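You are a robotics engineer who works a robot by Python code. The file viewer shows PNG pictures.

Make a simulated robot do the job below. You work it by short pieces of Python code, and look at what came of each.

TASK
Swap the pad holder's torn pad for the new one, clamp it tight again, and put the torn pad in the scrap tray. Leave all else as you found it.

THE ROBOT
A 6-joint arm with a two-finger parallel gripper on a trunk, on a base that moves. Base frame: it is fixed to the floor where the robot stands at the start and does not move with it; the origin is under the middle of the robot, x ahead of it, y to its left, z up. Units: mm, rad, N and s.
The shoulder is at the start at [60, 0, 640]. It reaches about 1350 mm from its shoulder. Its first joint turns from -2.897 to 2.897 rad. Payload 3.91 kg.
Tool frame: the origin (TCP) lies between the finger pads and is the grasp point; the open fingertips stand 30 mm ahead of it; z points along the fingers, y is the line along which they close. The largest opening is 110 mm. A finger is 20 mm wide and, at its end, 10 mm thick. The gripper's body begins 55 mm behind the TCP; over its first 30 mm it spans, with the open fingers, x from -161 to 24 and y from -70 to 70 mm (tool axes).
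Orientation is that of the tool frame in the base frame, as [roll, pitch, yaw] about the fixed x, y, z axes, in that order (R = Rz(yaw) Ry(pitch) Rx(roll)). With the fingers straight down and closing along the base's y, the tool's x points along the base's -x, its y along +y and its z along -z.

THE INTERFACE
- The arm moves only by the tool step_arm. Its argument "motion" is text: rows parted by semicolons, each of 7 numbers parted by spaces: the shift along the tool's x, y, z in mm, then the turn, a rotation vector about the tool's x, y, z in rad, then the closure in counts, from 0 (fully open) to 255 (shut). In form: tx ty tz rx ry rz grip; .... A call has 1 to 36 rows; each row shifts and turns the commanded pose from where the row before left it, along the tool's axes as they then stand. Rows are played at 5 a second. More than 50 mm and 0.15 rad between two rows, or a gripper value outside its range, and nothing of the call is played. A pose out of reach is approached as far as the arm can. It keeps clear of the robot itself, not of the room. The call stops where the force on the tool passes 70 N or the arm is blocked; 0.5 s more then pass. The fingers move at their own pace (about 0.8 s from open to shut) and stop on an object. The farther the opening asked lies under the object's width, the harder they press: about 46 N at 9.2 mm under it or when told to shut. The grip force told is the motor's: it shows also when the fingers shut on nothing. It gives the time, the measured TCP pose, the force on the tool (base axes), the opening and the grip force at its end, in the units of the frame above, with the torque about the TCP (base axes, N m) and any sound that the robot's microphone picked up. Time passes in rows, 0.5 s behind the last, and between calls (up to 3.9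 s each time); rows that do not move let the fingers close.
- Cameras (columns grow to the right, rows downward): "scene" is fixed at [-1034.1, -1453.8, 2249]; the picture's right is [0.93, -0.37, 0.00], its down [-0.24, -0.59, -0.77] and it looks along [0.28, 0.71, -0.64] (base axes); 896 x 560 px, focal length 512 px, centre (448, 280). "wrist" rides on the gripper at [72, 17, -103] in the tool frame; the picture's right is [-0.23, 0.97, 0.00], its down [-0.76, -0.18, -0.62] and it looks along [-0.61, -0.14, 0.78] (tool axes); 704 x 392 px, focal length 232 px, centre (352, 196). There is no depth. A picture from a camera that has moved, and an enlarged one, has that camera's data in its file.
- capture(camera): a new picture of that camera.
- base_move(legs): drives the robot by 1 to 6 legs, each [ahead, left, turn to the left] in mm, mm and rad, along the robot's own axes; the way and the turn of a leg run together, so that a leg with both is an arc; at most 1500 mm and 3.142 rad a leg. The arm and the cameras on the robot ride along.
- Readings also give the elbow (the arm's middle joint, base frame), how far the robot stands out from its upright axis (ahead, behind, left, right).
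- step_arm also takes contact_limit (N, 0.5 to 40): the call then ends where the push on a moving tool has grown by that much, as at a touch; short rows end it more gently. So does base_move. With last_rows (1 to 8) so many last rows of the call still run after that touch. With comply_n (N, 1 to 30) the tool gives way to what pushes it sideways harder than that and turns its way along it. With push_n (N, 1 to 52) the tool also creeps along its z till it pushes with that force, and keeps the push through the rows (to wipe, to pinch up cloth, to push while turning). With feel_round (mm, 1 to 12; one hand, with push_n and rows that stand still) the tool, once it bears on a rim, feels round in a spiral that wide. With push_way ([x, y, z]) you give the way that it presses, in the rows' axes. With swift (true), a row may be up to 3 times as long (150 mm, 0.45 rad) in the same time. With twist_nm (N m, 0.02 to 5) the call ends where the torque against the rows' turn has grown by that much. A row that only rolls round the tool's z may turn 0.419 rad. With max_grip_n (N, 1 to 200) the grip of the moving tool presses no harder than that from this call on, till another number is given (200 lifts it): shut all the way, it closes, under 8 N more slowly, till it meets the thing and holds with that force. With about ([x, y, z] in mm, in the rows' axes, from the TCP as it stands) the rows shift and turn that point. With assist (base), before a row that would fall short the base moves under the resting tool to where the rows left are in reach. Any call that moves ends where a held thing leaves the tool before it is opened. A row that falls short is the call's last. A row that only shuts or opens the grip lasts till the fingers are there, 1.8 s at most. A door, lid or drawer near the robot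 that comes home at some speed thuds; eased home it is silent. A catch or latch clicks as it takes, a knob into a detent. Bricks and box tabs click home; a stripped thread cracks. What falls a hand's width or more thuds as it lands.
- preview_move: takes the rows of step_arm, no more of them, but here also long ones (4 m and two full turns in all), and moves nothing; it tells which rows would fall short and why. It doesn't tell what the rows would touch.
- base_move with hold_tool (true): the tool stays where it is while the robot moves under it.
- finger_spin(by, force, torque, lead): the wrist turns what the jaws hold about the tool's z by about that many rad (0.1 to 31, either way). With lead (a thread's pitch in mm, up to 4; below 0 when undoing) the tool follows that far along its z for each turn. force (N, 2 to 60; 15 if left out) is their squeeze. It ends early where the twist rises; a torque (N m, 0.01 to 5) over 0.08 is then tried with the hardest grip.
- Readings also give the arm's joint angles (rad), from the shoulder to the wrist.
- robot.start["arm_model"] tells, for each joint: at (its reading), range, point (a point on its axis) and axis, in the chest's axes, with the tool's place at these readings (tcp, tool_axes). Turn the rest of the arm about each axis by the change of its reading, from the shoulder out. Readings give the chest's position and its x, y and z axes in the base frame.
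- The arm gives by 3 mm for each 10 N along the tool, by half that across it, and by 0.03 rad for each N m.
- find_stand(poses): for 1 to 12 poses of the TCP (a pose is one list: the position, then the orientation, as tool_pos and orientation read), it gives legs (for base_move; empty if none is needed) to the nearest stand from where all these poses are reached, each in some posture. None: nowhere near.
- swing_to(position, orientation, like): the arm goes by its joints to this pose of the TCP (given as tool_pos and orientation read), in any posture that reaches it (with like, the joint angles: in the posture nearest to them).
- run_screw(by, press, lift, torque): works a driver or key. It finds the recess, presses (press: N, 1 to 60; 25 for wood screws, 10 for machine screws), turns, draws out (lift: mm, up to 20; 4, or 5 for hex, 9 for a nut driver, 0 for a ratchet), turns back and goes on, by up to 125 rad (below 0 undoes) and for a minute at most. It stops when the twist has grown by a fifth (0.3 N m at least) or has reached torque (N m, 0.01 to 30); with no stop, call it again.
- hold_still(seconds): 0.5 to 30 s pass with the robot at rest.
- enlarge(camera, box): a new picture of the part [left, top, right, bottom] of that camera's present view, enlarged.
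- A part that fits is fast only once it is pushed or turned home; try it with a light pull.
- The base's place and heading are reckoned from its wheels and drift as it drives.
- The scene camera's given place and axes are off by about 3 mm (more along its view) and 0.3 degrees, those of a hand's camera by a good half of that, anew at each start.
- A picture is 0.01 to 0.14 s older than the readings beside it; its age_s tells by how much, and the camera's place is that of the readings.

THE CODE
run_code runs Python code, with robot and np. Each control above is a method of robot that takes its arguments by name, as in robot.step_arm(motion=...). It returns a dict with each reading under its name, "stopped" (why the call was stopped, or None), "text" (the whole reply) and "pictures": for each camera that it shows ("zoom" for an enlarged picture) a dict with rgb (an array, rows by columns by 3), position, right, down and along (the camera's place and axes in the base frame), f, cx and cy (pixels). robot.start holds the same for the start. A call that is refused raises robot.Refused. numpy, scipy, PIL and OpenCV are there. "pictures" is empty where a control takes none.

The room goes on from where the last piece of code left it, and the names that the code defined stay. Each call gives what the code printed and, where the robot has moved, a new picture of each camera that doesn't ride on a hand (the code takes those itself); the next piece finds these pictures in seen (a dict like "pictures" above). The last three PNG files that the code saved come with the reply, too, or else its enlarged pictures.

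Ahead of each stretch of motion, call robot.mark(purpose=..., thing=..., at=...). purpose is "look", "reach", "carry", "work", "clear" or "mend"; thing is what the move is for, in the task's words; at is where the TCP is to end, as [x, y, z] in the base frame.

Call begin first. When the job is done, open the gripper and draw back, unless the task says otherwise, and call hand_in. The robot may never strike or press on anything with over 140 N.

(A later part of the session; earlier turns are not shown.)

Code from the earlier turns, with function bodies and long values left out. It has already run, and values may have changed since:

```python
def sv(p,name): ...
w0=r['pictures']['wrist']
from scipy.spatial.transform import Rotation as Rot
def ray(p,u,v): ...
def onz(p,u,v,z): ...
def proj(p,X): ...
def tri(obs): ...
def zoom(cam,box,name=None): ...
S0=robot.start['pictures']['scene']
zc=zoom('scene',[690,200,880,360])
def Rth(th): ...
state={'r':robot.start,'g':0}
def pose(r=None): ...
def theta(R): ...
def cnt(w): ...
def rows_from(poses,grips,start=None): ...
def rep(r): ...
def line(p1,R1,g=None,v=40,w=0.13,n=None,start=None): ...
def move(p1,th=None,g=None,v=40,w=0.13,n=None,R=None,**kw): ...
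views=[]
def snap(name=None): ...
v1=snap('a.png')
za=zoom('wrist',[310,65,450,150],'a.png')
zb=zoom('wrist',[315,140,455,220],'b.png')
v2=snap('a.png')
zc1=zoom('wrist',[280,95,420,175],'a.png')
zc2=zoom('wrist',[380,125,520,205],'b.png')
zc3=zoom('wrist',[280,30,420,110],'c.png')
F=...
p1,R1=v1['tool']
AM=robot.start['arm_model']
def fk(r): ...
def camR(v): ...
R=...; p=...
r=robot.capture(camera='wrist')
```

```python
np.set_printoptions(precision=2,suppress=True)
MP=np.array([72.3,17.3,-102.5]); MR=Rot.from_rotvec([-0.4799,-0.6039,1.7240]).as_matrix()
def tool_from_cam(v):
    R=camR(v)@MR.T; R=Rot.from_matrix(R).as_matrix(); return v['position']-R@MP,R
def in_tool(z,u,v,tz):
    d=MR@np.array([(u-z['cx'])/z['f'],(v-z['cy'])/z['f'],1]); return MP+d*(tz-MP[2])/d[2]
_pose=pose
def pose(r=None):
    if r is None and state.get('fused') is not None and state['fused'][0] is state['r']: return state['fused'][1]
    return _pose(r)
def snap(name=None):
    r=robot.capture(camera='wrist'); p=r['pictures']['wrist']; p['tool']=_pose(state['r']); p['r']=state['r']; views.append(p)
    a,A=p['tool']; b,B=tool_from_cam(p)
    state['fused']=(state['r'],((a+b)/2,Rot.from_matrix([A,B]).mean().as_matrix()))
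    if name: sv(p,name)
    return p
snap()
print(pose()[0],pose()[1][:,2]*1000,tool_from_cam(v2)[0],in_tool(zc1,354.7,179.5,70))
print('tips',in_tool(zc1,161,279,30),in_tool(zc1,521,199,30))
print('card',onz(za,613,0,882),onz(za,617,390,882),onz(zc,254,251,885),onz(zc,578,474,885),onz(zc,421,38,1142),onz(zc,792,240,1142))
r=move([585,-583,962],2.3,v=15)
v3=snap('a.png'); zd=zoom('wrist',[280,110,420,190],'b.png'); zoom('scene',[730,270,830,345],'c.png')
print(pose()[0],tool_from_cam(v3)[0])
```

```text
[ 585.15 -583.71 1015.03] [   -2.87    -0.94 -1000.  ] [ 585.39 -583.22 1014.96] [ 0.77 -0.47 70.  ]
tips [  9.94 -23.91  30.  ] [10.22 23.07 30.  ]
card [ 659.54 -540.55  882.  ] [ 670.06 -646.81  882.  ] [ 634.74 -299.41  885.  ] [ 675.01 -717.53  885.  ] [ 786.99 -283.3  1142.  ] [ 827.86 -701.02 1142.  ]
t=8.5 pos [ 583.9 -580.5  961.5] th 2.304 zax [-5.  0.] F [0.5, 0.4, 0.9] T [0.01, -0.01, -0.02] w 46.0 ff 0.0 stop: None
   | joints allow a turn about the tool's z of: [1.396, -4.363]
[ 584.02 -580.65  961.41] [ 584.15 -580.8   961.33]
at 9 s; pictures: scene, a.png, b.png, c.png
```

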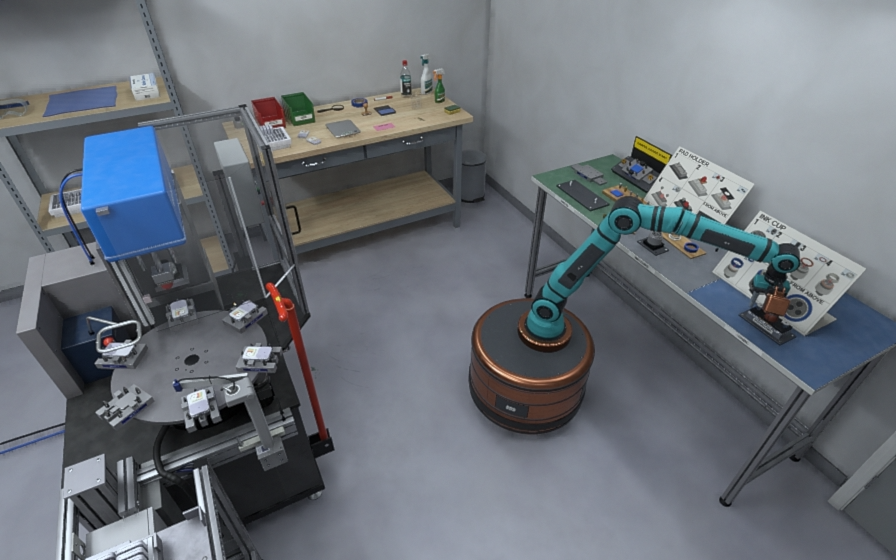

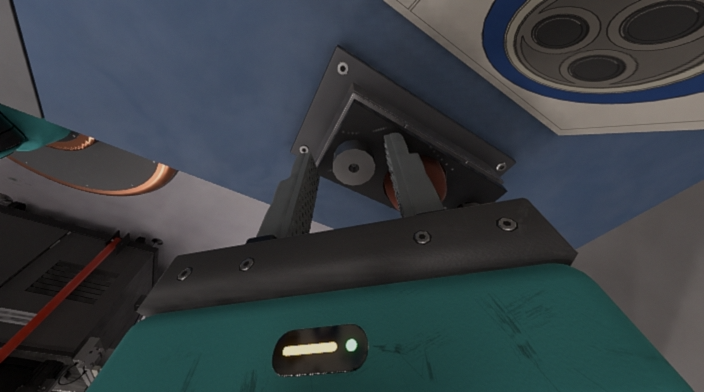

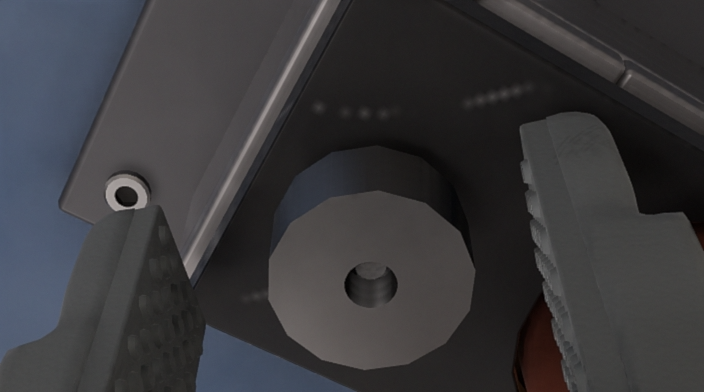

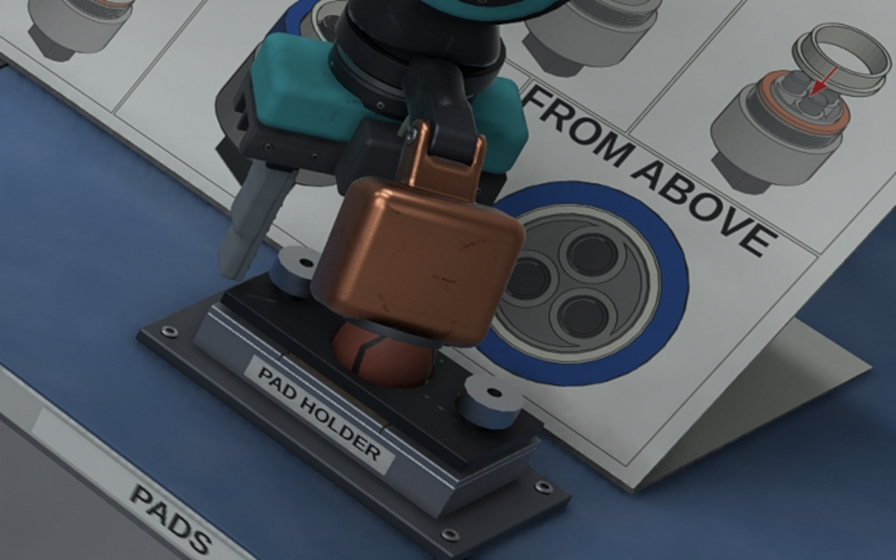

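```python
F['nutL'].append((zd,371,285)); F['sFL'].append((zd,127,196))
for k in ('nutL','sFL'): print(k,*tri(F[k]), tri(F[k][1:]))
for tz in (15,16.5,18): print(in_tool(zd,371,285,tz),in_tool(zd,268,272,tz),in_tool(zd,475,270,tz),in_tool(zd,378,190,tz),in_tool(zd,366,370,tz))
for tz in (27,28.5,30): print(in_tool(zd,379,145,tz))
print(fk(state['r'])[0],fk(state['r'])[1][:,2]*1000,pose()[1][:,2]*1000)
```

```text
nutL [ 585.04 -582.75  944.53] [1.0851701729761205, 0.25354170024514044, 0.8444493725451175] (array([ 584.12, -582.98,  941.94]), [0.22756541629449273, 0.22756541629437577])
sFL [ 547.47 -558.3   889.07] [0.7625377575439817, 0.17331065405823912, 0.6013071746823775] (array([ 546.1 , -558.23,  885.96]), [0.1393422253915259, 0.1393422253914641])
[ 1.09  1.87 15.  ] [ 5.68 -9.74 15.  ] [ 0.3  14.45 15.  ] [13.23  5.46 15.  ] [-11.13  -1.58  15.  ]
[ 0.19  1.67 16.5 ] [  4.83 -10.08  16.5 ] [-0.62 14.41 16.5 ] [12.47  5.31 16.5 ] [-12.19  -1.83  16.5 ]
[-0.72  1.47 18.  ] [  3.98 -10.43  18.  ] [-1.54 14.37 18.  ] [11.72  5.15 18.  ] [-13.26  -2.07  18.  ]
[13.07  5.69 27.  ]
[12.39  5.56 28.5 ]
[11.7   5.42 30.  ]
[ 583.86 -579.24  965.23] [   -2.57    -4.11 -1000.01] [  -4.52    0.58 -999.99]
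at 9 s; pictures: none, as the robot has not moved
```

```python
def rows(txt,**kw):
    r=robot.step_arm(motion=txt,**kw); state['g']=int(txt.split()[-1]); return rep(r)
robot.mark(purpose='work',thing='left thumb nut of the pad holder',at=[585,-583,962])
rows('-0.3 1.7 0 0 0 0 %d'%cnt(34))
r=robot.finger_spin(by=-2.0,force=40,torque=1.5,lead=-1.0); rep(r); print(r['text'])
v4=snap(); ze=zoom('wrist',[280,110,420,190],'b.png')
print(pose()[0])
```

```text
t=9.4 pos [ 586.8 -583.2  961.2] th 2.304 zax [-1. -0.] F [0.6, -0.5, -0.7] T [0.01, -0.01, 0.02] w 33.7 ff 0.1 stop: None
   | joints allow a turn about the tool's z of: [1.396, -4.363]
t=14.7 pos [ 585.1 -582.5  963.4] th 0.305 zax [-1. -0.] F [-0.3, 1.0, 0.3] T [0.0, 0.01, 0.01] w 38.9 ff 0.0 stop: None
   | mean force: [1.03, -0.24, -1.43]
   | fingers rolled: -2.007
   | strokes: 2
clock: 14.7
tool_pos: [585.1, -582.5, 963.4]
orientation: [-3.141, -0.001, 2.837]
force: [-0.3, 1.0, 0.3]
mean force: [1.03, -0.24, -1.43]
torque: [0.0, 0.01, 0.01]
width: 38.9
finger_force: 0.0
joint angles: [0.84, 0.319, 0.0, 1.363, 0.0, 1.454, -0.536]
elbow: [216.5, -171.6, 1187.3]
robot x, y, heading: [2.9, -2.4, 0.001]
stands out: [749.0, 305.0, 305.0, 669.0]
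chest position: [61.6, -2.0, 639.7]
chest axes: [[1.0, 0.0, -0.0034], [0.0001, 1.0, 0.0027], [0.0034, -0.0027, 1.0]]
fingers rolled: -2.007
strokes: 2
[ 584.52 -582.98  963.94]
at 15 s; pictures: scene, b.png
```

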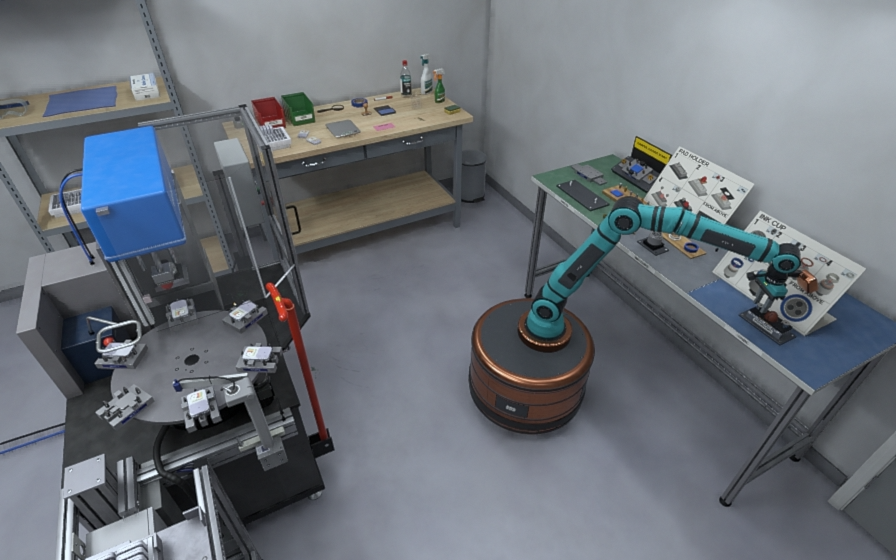

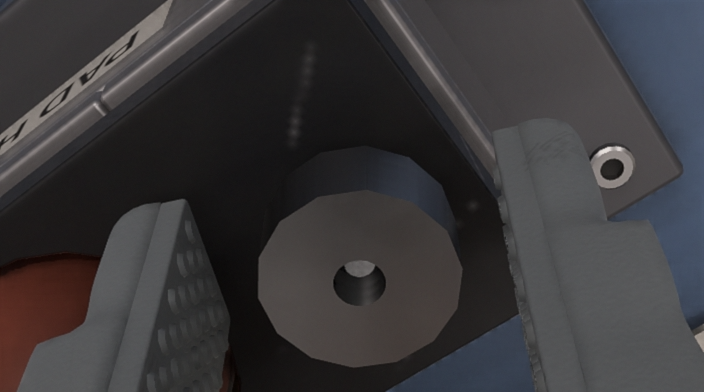

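```python
zs4=zoom('scene',[745,250,845,330],'a.png')
sv(v4,'b.png')
print('card corner',tri([(v2,521,113),(v3,558,134)]))
print('card disc',tri([(v1,492,170),(v2,561,18),(v3,664,17)]),tri([(v1,474,152),(v2,498,24),(v3,558,32)]),tri([(v1,471,172),(v2,531,54),(v3,597,68)]))
for tz in (16.5,18,19.5): print(in_tool(ze,359.5,283,tz),np.linalg.norm(in_tool(ze,258,265,tz)-in_tool(ze,461,297,tz)))
```

```text
card corner (array([ 680.3 , -739.83,  865.89]), [0.5716596584053639, 0.5716596584055315])
card disc (array([ 715.85, -646.  ,  942.86]), [2.3217743987161428, 1.3445318752430129, 1.4362166530223888]) (array([ 692.31, -620.25,  937.76]), [3.5873421865624375, 1.822794769708746, 2.1589623175130863]) (array([ 700.07, -659.21,  925.33]), [1.0733278478103672, 0.49158385153811424, 0.5873783508479928])
[ 0.78  0.36 16.5 ] 25.17867017728851
[-0.12  0.15 18.  ] 25.496048372800555
[-1.02 -0.06 19.5 ] 25.81342656831259
at 15 s; pictures: a.png, b.png
```

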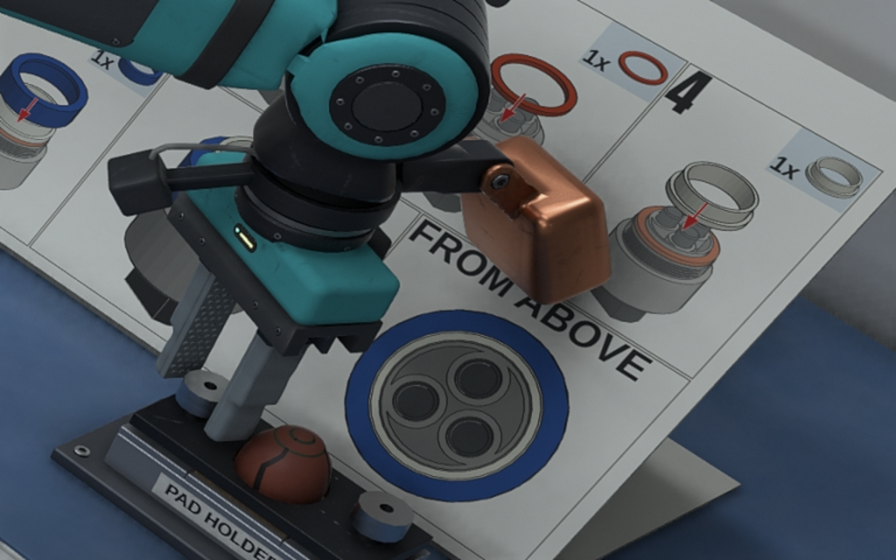

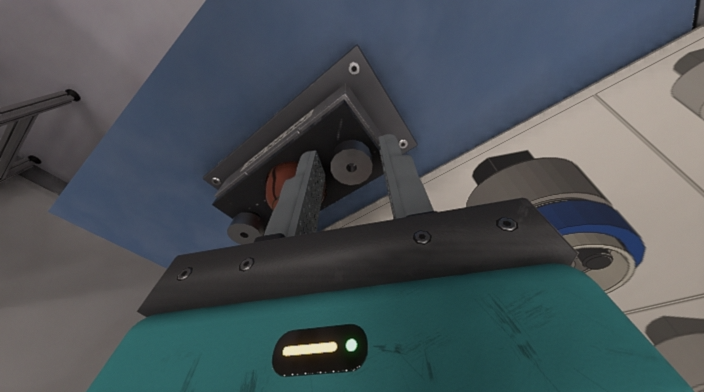

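```python
def stroke(back,turn,dz_back=0.,dz_turn=0.,wo=33,wc=21,opened=False,dxy=(0,0),**kw):
    L=[]
    if not opened: L.append('0 0 0 0 0 0 %d'%cnt(wo))
    n=int(np.ceil(abs(back)/0.415))
    R=pose()[1]
    for i in range(n):
        t=R.T@np.array([dxy[0],dxy[1],0])/n
        L.append('%.3f %.3f %.3f 0 0 %.5f %d'%(t[0],t[1],dz_back/n,back/n,cnt(wo))); R=R@Rot.from_rotvec([0,0,back/n]).as_matrix()
    L.append('0 0 0 0 0 0 %d'%cnt(wc))
    n=int(np.ceil(abs(turn)/0.415))
    for i in range(n): L.append('0 0 %.3f 0 0 %.5f %d'%(dz_turn/n,turn/n,cnt(wc)))
    return rows('; '.join(L),**kw)
def rep(r):
    state['r']=r; p,R=pose(r)
    print('t=%.1f pos'%r['clock'],p,'th %.3f'%theta(R),'zax',np.round(R[:,2]*1000,0)[:2],'F',r['force'],'T',r['torque'],'w',r['width'],'ff',r['finger_force'],'stop:',r['stopped'])
    known=('clock','tool_pos','orientation','force','torque','width','finger_force','joint angles','elbow','robot x','stands out','chest','joints allow')
    for l in r['text'].split('\n'):
        if not l.startswith(known) and not l.startswith('at '): print('   |',l)
    return r
stroke(3.285,-3.14,0.5,-2.0,opened=True)
v5=snap('a.png'); zf=zoom('wrist',[280,110,420,190],'b.png'); print(pose()[0])
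```

```text
t=19.2 pos [ 585.6 -583.5  961.8] th 0.445 zax [ 3. -6.] F [2.8, -2.2, -0.7] T [-0.05, -0.01, -0.02] w 24.5 ff 17.5 stop: None
[ 585.77 -582.74  962.79]
at 19 s; pictures: scene, a.png, b.png
```

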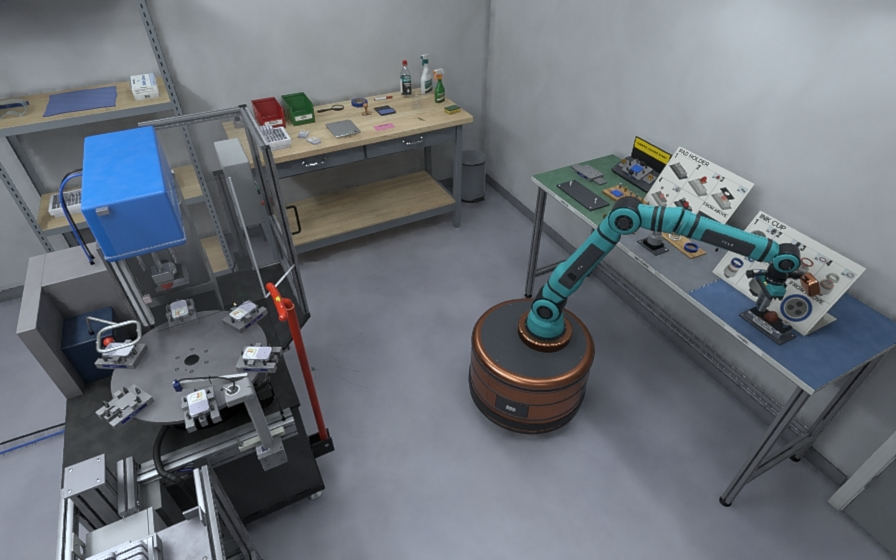

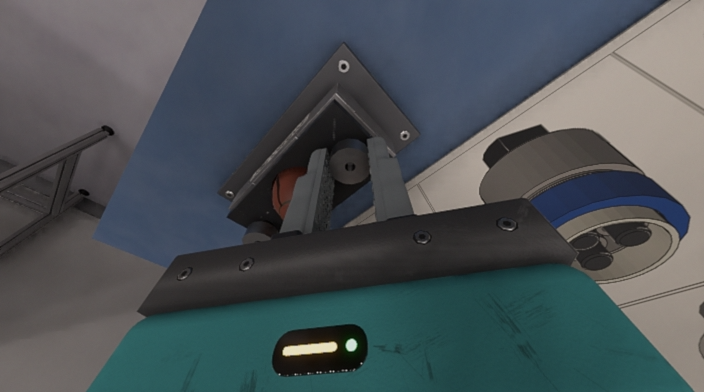

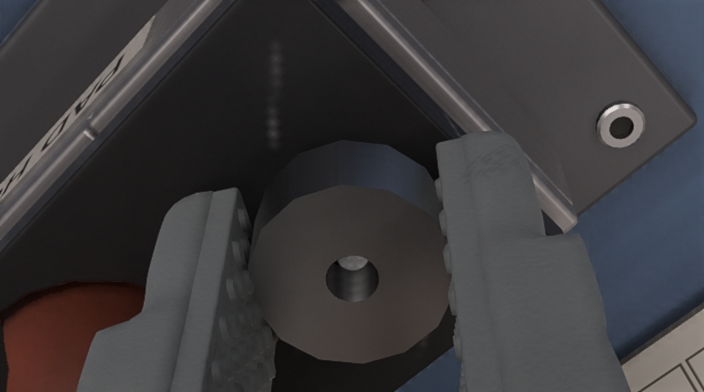

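```python
stroke(3.14,-3.14,1.5,-4.0)
v6=snap(); zg=zoom('wrist',[280,110,420,190],'b.png'); print(pose()[0])
```

```text
t=24.4 pos [ 585.5 -583.5  961.9] th 0.446 zax [0. 1.] F [1.3, -1.6, -7.6] T [-0.05, -0.07, -0.02] w 24.4 ff 18.0 stop: None
[ 585.52 -583.21  962.37]
at 24 s; pictures: scene, b.png
```

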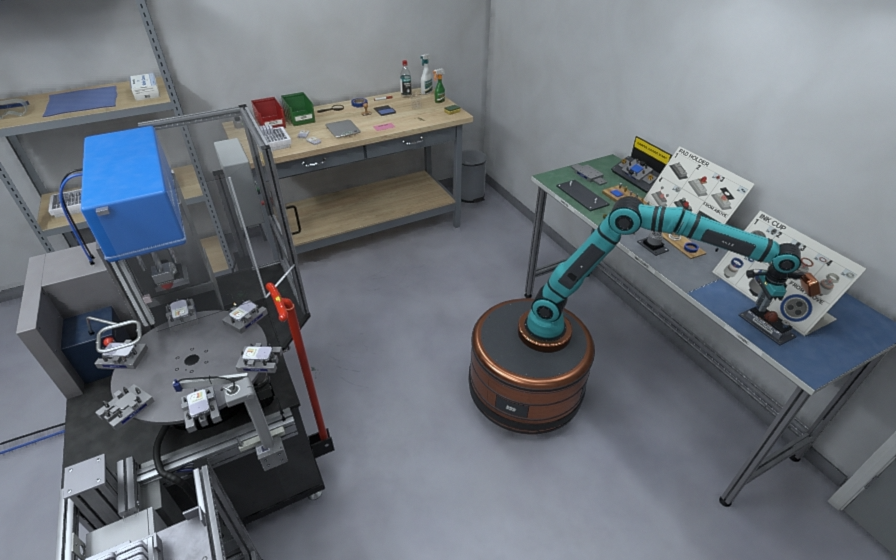

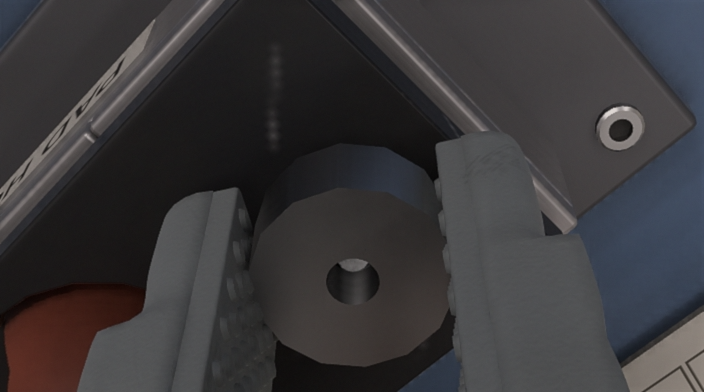

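```python
turned={'L':2.0+2*3.14}
for i in range(6):
    r=stroke(3.14,-3.14,3.5,-4.0); turned['L']+=3.14
    if r['stopped'] or r['force'][2]>-3.5: break
v7=snap(); zg=zoom('wrist',[280,110,420,190],'b.png'); print(pose()[0],turned)
zoom('scene',[740,295,800,335],'a.png');
```

```text
t=29.8 pos [ 586.  -582.6  965.1] th 0.441 zax [3. 0.] F [3.0, 1.3, -1.5] T [0.02, -0.01, -0.03] w 23.7 ff 10.6 stop: None
[ 585.21 -583.05  965.15] {'L': 11.420000000000002}
at 30 s; pictures: scene, b.png, a.png
```

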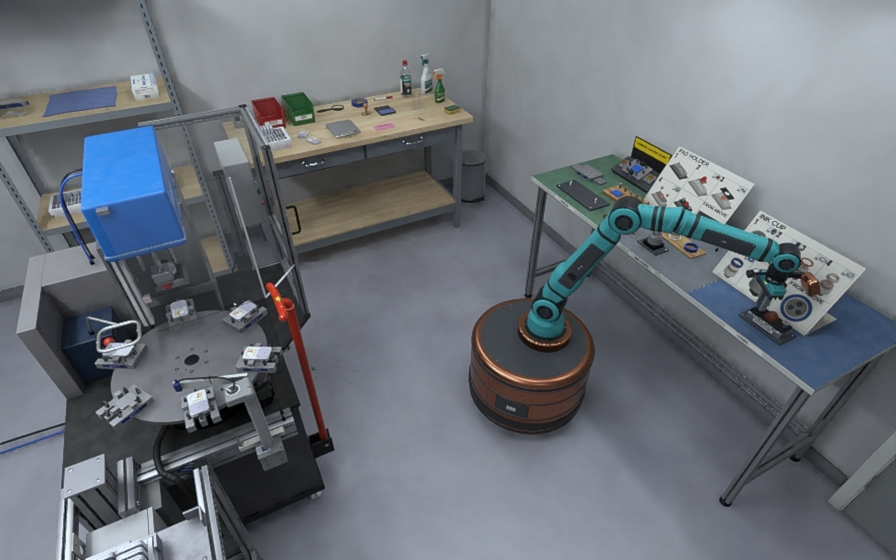

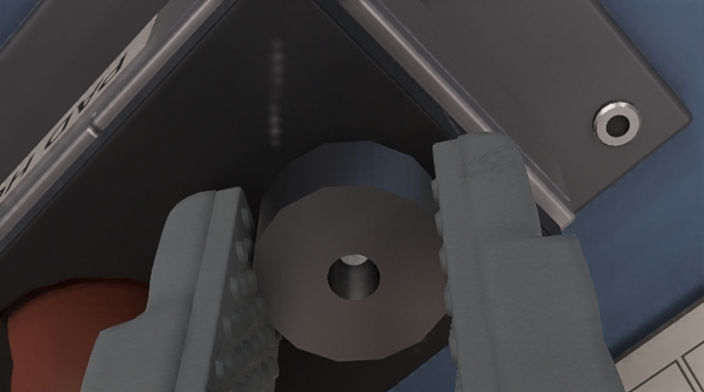

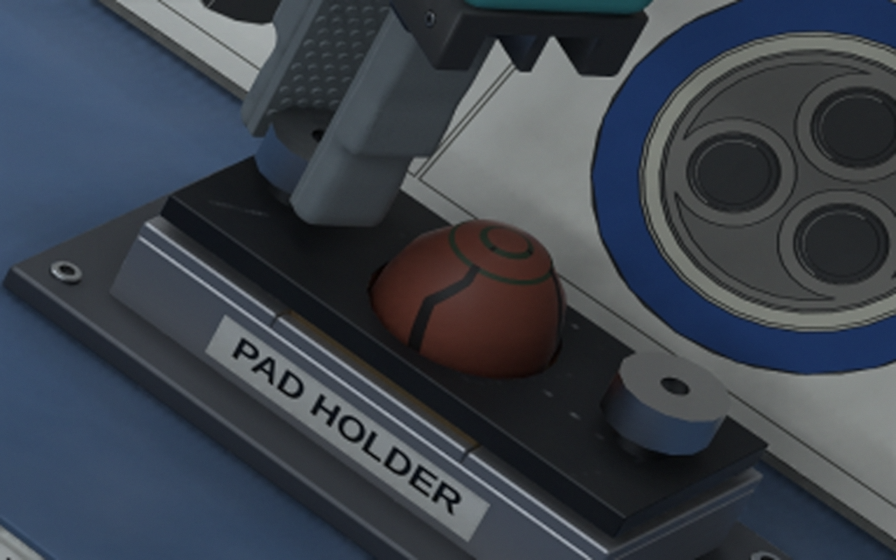

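```python
for i in range(6):
    r=stroke(3.14,-3.14,3.7 if i==0 else 3.5,-4.0,wc=18); turned['L']+=3.14
    if r['stopped'] or r['force'][2]>-3.5: break
v7=snap(); zg=zoom('wrist',[280,110,420,190],'b.png'); print(pose()[0],turned)
zoom('scene',[740,295,800,335],'a.png');
```

```text
t=35.3 pos [ 585.6 -583.7  965. ] th 0.449 zax [0. 1.] F [3.8, 2.1, -7.0] T [-0.06, -0.08, -0.03] w 23.3 ff 26.1 stop: None
t=40.9 pos [ 586.7 -583.   964.4] th 0.445 zax [ 1. -3.] F [2.9, -1.9, -8.9] T [-0.02, -0.05, -0.02] w 23.3 ff 23.4 stop: None
t=46.5 pos [ 585.6 -582.6  964.5] th 0.450 zax [-0. -3.] F [2.4, -3.5, -8.0] T [-0.08, -0.07, -0.01] w 23.3 ff 23.1 stop: None
t=52.4 pos [ 586.9 -582.5  966.9] th 0.451 zax [ 1. -5.] F [3.0, -2.9, -6.1] T [-0.05, -0.05, 0.0] w 23.3 ff 23.1 stop: None
t=57.9 pos [ 584.7 -583.1  970.7] th 0.450 zax [ 2. -0.] F [2.5, -0.7, -0.7] T [-0.01, -0.05, 0.02] w 23.3 ff 22.9 stop: None
[ 585.18 -582.78  971.31] {'L': 27.120000000000005}
at 58 s; pictures: scene, b.png, a.png
```

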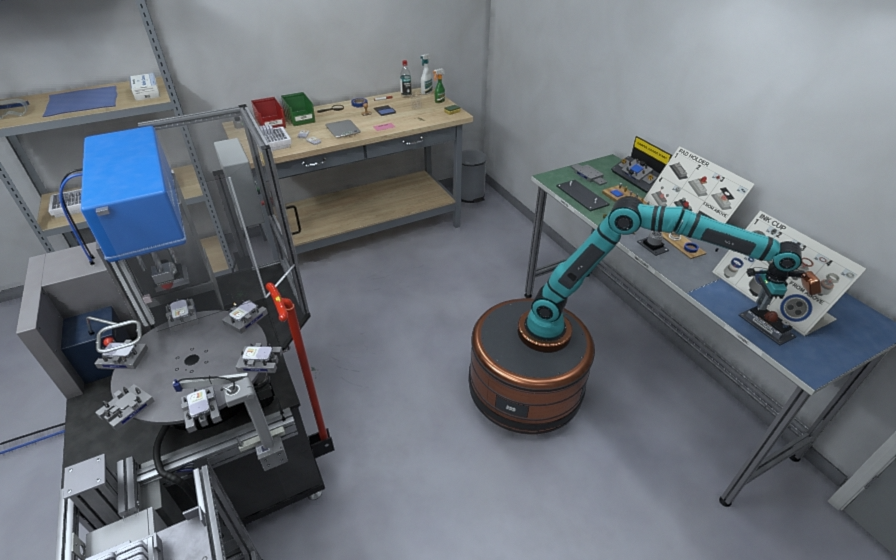

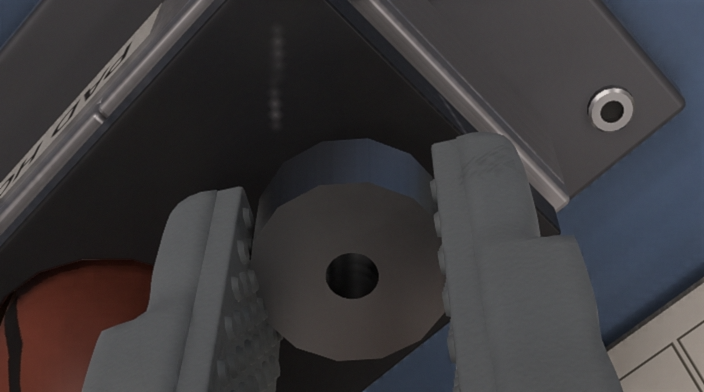

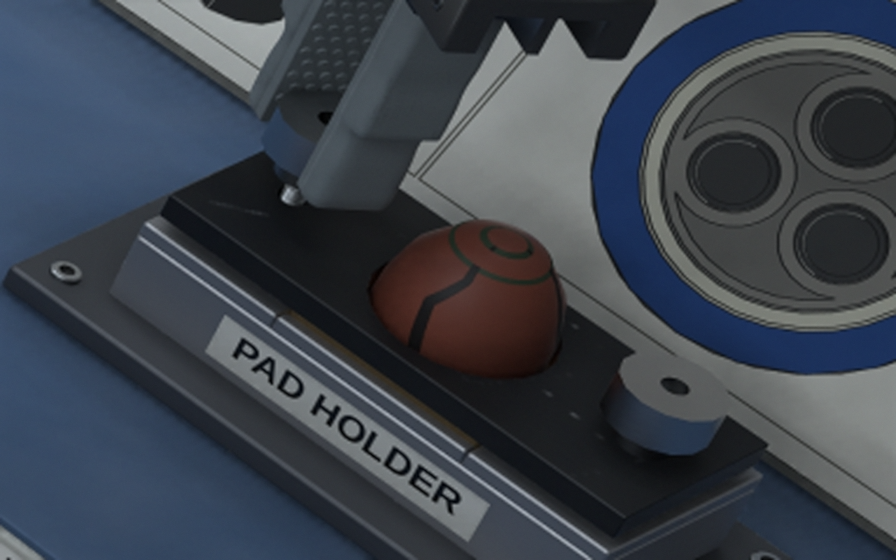

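```python
CMD=[np.array([585.0,-582.8,970.7]),Rth(0.449)]
def apply_rows(txt):
    p,R=CMD
    for row in txt.split(';'):
        a=np.array(row.split(),float); p=p+R@a[:3]; R=R@Rot.from_rotvec(a[3:6]).as_matrix()
    CMD[0],CMD[1]=p,R
def blend(k):
    p,R=pose(); CMD[0]=CMD[0]+k*(p-CMD[0]); CMD[1]=CMD[1]@Rot.from_rotvec(k*Rot.from_matrix(CMD[1].T@R).as_rotvec()).as_matrix()
def rows(txt,**kw):
    r=robot.step_arm(motion=txt,**kw); state['g']=int(txt.split()[-1]); rep(r); apply_rows(txt)
    if r['stopped']: blend(1.0)
    elif np.linalg.norm(r['force'])<3: blend(0.25)
    return r
def path(wps,v=40,w=0.14,rad=25,acc=10,ease=3.0):
    """wps: (pos,theta,width or None); rounded corners, ramped speed"""
    p0,Ra=CMD; th0=theta(Ra); tilt=Rot.from_matrix(Ra@Rth(th0).T).as_rotvec()
    K=[np.r_[p0,th0,state['g']]]
    for q,t,wd in wps: K.append(np.r_[q,K[-1][3] if t is None else t,K[-1][4] if wd is None else cnt(wd)])
    met=lambda d: max(np.linalg.norm(d[:3]),abs(d[3])*v/w,1e-6)
    pts=[K[0]]
    for i in range(1,len(K)-1):
        a,b,c=K[i-1],K[i],K[i+1]
        fa=min(0.5,rad/max(np.linalg.norm((b-a)[:3]),1e-6)); fc=min(0.5,rad/max(np.linalg.norm((c-b)[:3]),1e-6))
        s,e=b+(a-b)*fa,b+(c-b)*fc
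        for t in np.linspace(0,1,12): pts.append((1-t)**2*s+2*t*(1-t)*b+t*t*e)
    pts.append(K[-1]); pts=np.array(pts)
    S=np.r_[0,np.cumsum([met(d) for d in np.diff(pts,axis=0)])]
    n=1
    while True:
        sp=np.array([min(v,acc*(i+1),acc*(n-i)) for i in range(n)],float)
        if sp.sum()>=S[-1]: break
        n+=1
    s=np.cumsum(sp)/sp.sum()*S[-1]
    Q=np.array([np.interp(s,S,pts[:,j]) for j in range(5)]).T
    P=[(q[:3],Rot.from_rotvec(tilt*(1-si/S[-1])).as_matrix()@Rth(q[3])) for q,si in zip(Q,s)]
    return rows_from(P,[int(round(q[4])) for q in Q],start=(p0,Ra))
def go(wps,v=40,w=0.14,rad=25,acc=10,**kw):
    return rows(path(wps,v,w,rad,acc),**kw)
robot.mark(purpose='carry',thing='left thumb nut, to the mat',at=[572,-503,921])
r=rows('0 0 -5 0 0 0 %d; 0 0 -5 0 0 0 %d; 0 0 -5 0 0 0 %d'%((cnt(18),)*3),contact_limit=10)
if not r['stopped']:
    snap(); zoom('wrist',[280,110,420,190],'c.png')
    go([([585,-578,1000],0.6,None),([572,-503,990],1.7,None),([572,-503,932],2.0,None)])
    v8=snap('a.png'); zg=zoom('wrist',[280,110,420,190],'b.png'); zoom('scene',[700,260,810,345],'c.png')
```

```text
t=58.9 pos [ 584.7 -581.6  984.3] th 0.450 zax [-2. -2.] F [-0.7, 0.0, 0.4] T [-0.02, 0.01, 0.01] w 23.3 ff 22.8 stop: None
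t=62.2 pos [ 572.9 -503.9  933.8] th 1.995 zax [-2.  2.] F [-0.1, 1.0, -0.5] T [0.01, 0.01, 0.01] w 23.3 ff 23.3 stop: None
at 62 s; pictures: scene, a.png, b.png, c.png
```

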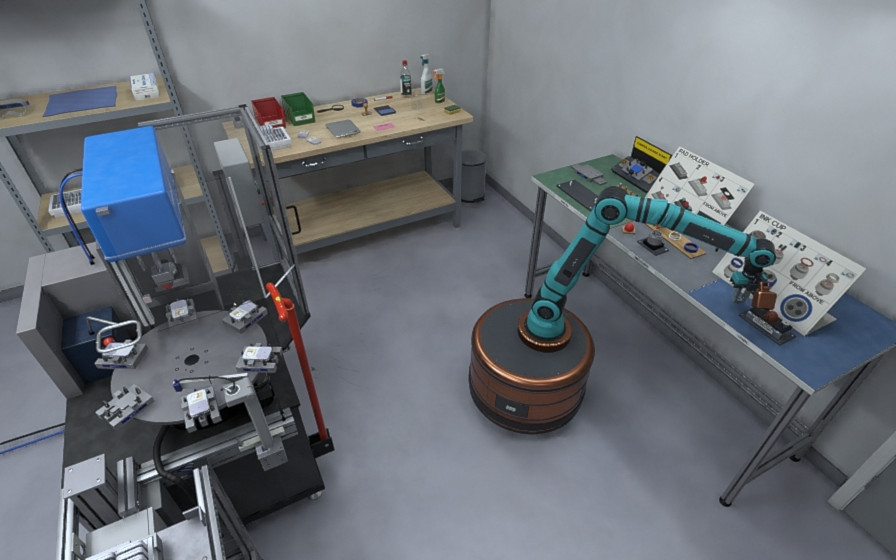

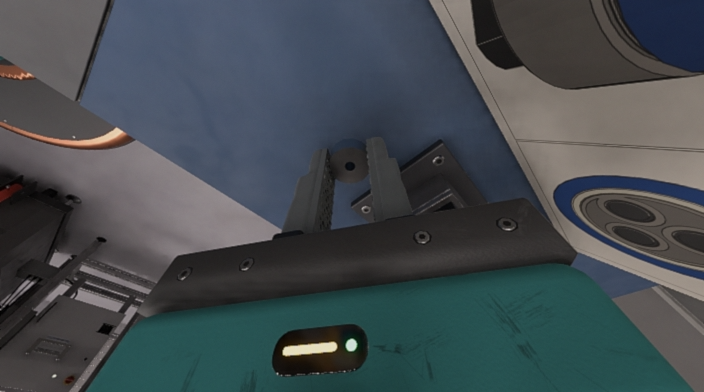

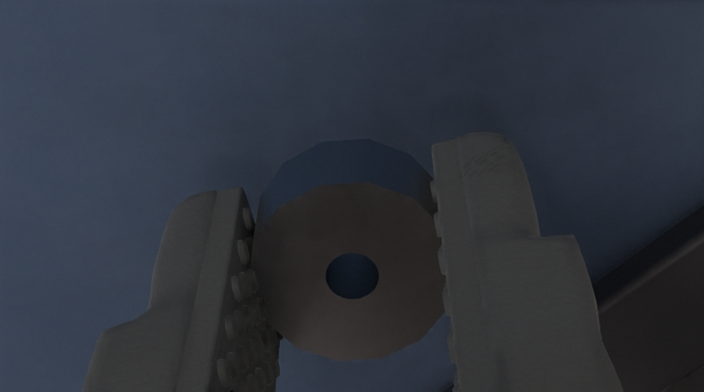

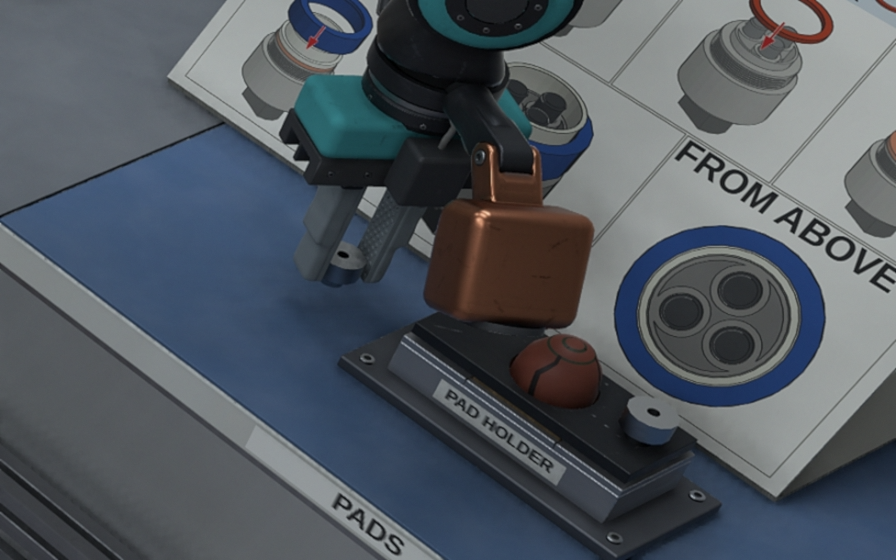

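```python
def down(d,step=2.0,lim=3,g=None,**kw):
    g=state['g'] if g is None else g
    n=int(np.ceil(abs(d)/step))
    return rows('; '.join(['0 0 %.3f 0 0 0 %d'%(d/n,g)]*n),contact_limit=lim,**kw)
r=down(26,2.0,3)
v9=snap(); zg=zoom('wrist',[280,110,420,190],'b.png'); zoom('scene',[715,275,775,315],'c.png'); print(pose()[0])
zn=zoom('scene',[590,190,680,250],'a.png')
```

```text
t=64.7 pos [ 572.5 -503.6  917.6] th 2.001 zax [-1.  4.] F [0.4, 0.6, -0.5] T [0.01, -0.03, 0.0] w 23.3 ff 22.9 stop: stopped in row 10: the force on the tool changed by as much as was asked; the commanded pose now lies on the row's line, as far along as the tool got
   | stopped in row 10: the force on the tool changed by as much as was asked; the commanded pose now lies on the row's line, as far along as the tool got
[ 572.3  -502.87  917.87]
at 65 s; pictures: scene, b.png, c.png, a.png
```

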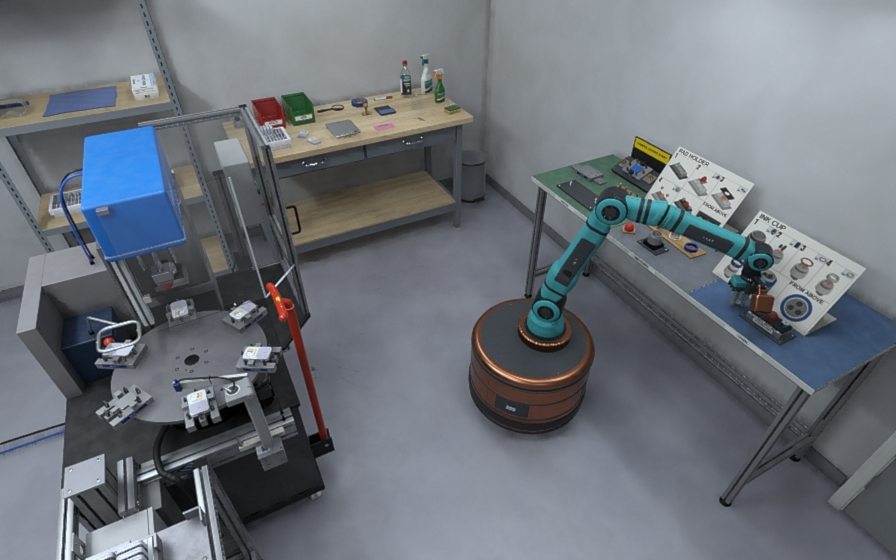

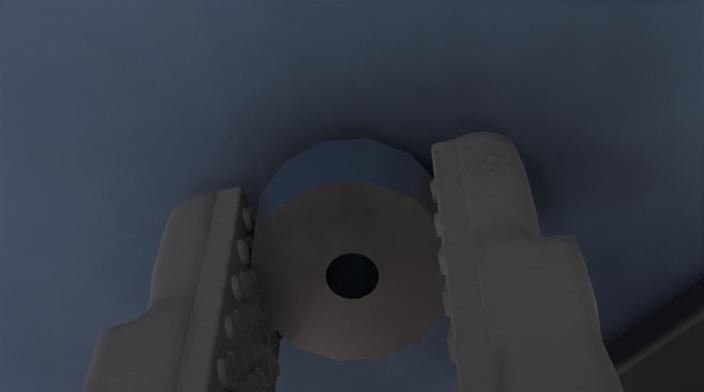

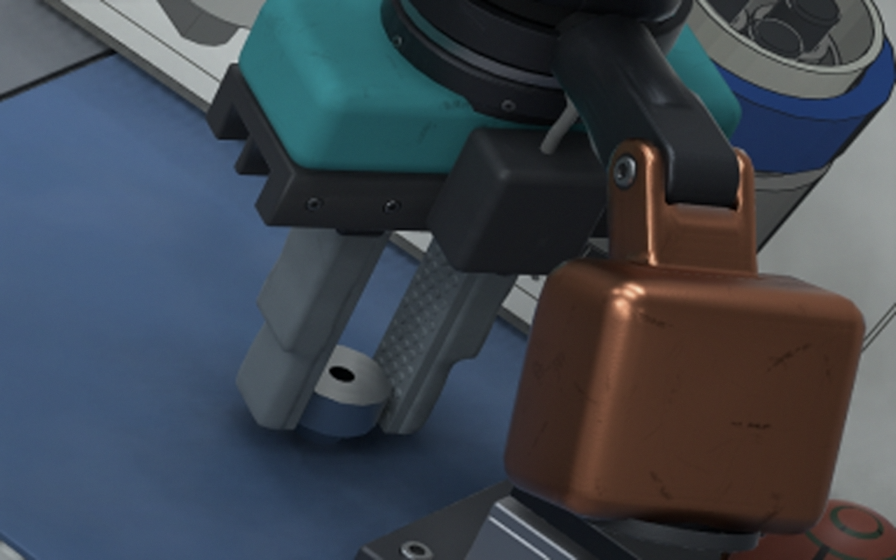

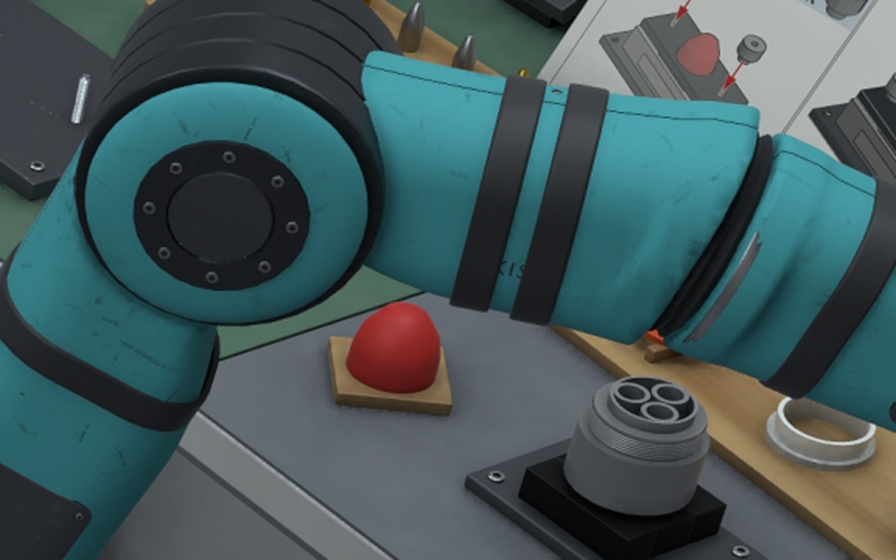

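```python
nutL_park=pose()[0].copy()
robot.mark(purpose='clear',thing='left thumb nut',at=[572,-503,918])
rows('0 0 0 0 0 0 %d'%cnt(36))
robot.mark(purpose='reach',thing='right thumb nut of the pad holder',at=[595,-687,962])
go([([572.3,-503,1000],2.0,36),([594.8,-686.8,1005],3.45,34),([594.8,-686.8,985],3.59,34)],rad=30)
v10=snap('a.png'); zi=zoom('wrist',[280,100,420,180],'b.png'); zi2=zoom('wrist',[130,20,330,132],'c.png'); print(pose()[0],CMD[0])
```

```text
t=65.3 pos [ 572.3 -504.   917.1] th 2.002 zax [5. 1.] F [0.1, -0.1, 0.3] T [-0.01, -0.04, -0.01] w 35.3 ff 0.1 stop: None
   | mean force: [0.17, -0.16, -0.72]
t=69.0 pos [ 596.7 -687.6  984.8] th 3.588 zax [-2. -4.] F [0.4, 1.1, 0.6] T [0.02, 0.04, 0.03] w 35.3 ff 0.1 stop: None
[ 596.36 -687.42  985.47] [ 595.27 -687.    984.95]
at 69 s; pictures: scene, a.png, b.png, c.png
```

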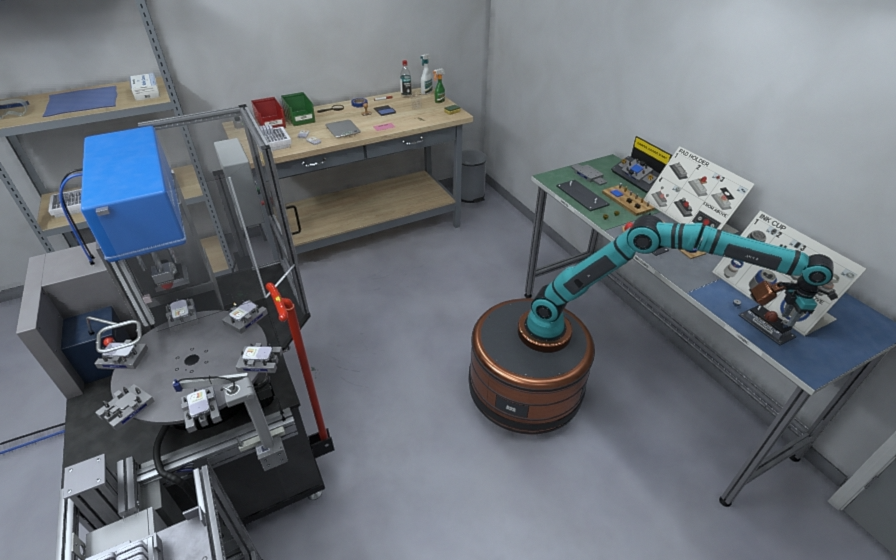

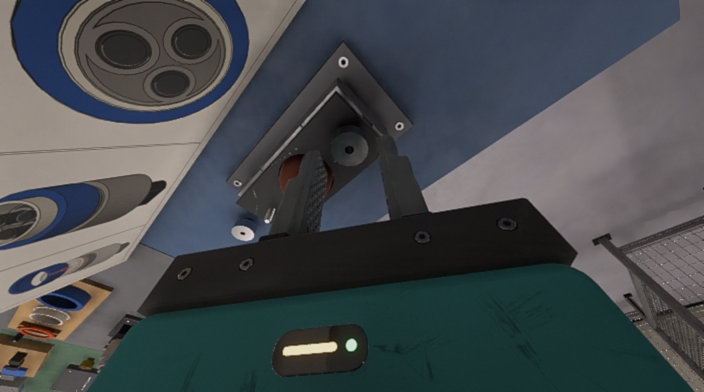

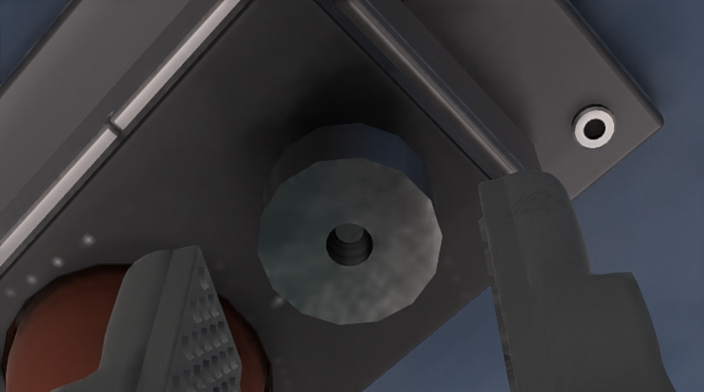

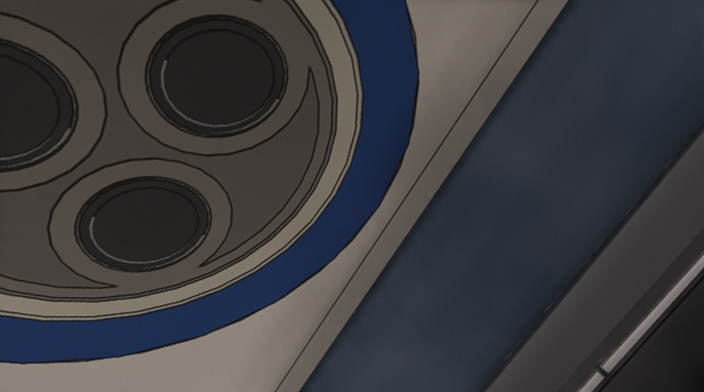

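```python
F['nutR'].append((zi,349.7,244.5)); print(tri(F['nutR']))
print(in_tool(zi,349.7,244.5,41.5))
zoom('scene',[560,160,680,240],'a.png');
zoom('wrist',[0,260,170,392],'b.png');
zoom('scene',[260,130,520,290],'c.png');
```

```text
(array([ 595.38, -686.29,  944.11]), [1.0160302288642205, 0.5283940960016547, 0.9648815543637456])
[-0.02 -1.26 41.5 ]
at 69 s; pictures: a.png, b.png, c.png
```

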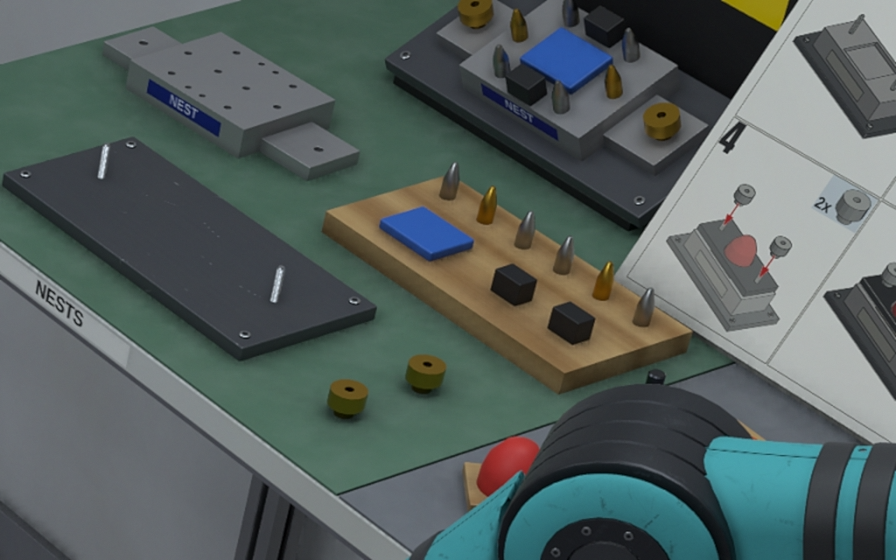

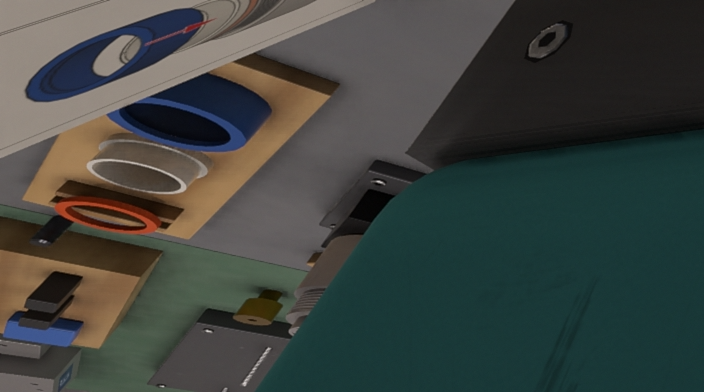

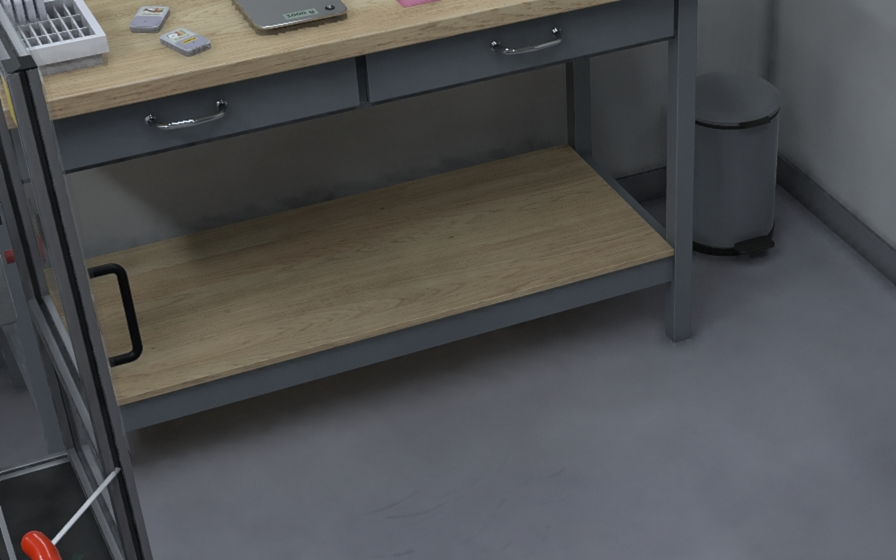

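```python
zoom('scene',[790,260,896,350],'a.png');
zoom('scene',[690,170,810,270],'b.png');
zoom('scene',[0,380,340,560],'c.png');
for uv in [(896,322),(896,345),(814,391),(532,176),(613,154),(848,293),(760,210),(866,268),(756,184),(681,147)]: print(uv,onz(S0,*uv,880))
```

```text
(896, 322) [1062.99 -791.41  880.  ]
(896, 345) [ 945.21 -871.88  880.  ]
(814, 391) [ 487.7  -911.45  880.  ]
(532, 176) [337.68 731.12 880.  ]
(613, 154) [913.84 790.29 880.  ]
(848, 293) [1048.57 -605.87  880.  ]
(760, 210) [1223.15    0.27  880.  ]
(866, 268) [1271.21 -519.68  880.  ]
(756, 184) [1413.59  205.58  880.  ]
(681, 147) [1352.77  716.07  880.  ]
at 69 s; pictures: a.png, b.png, c.png
```

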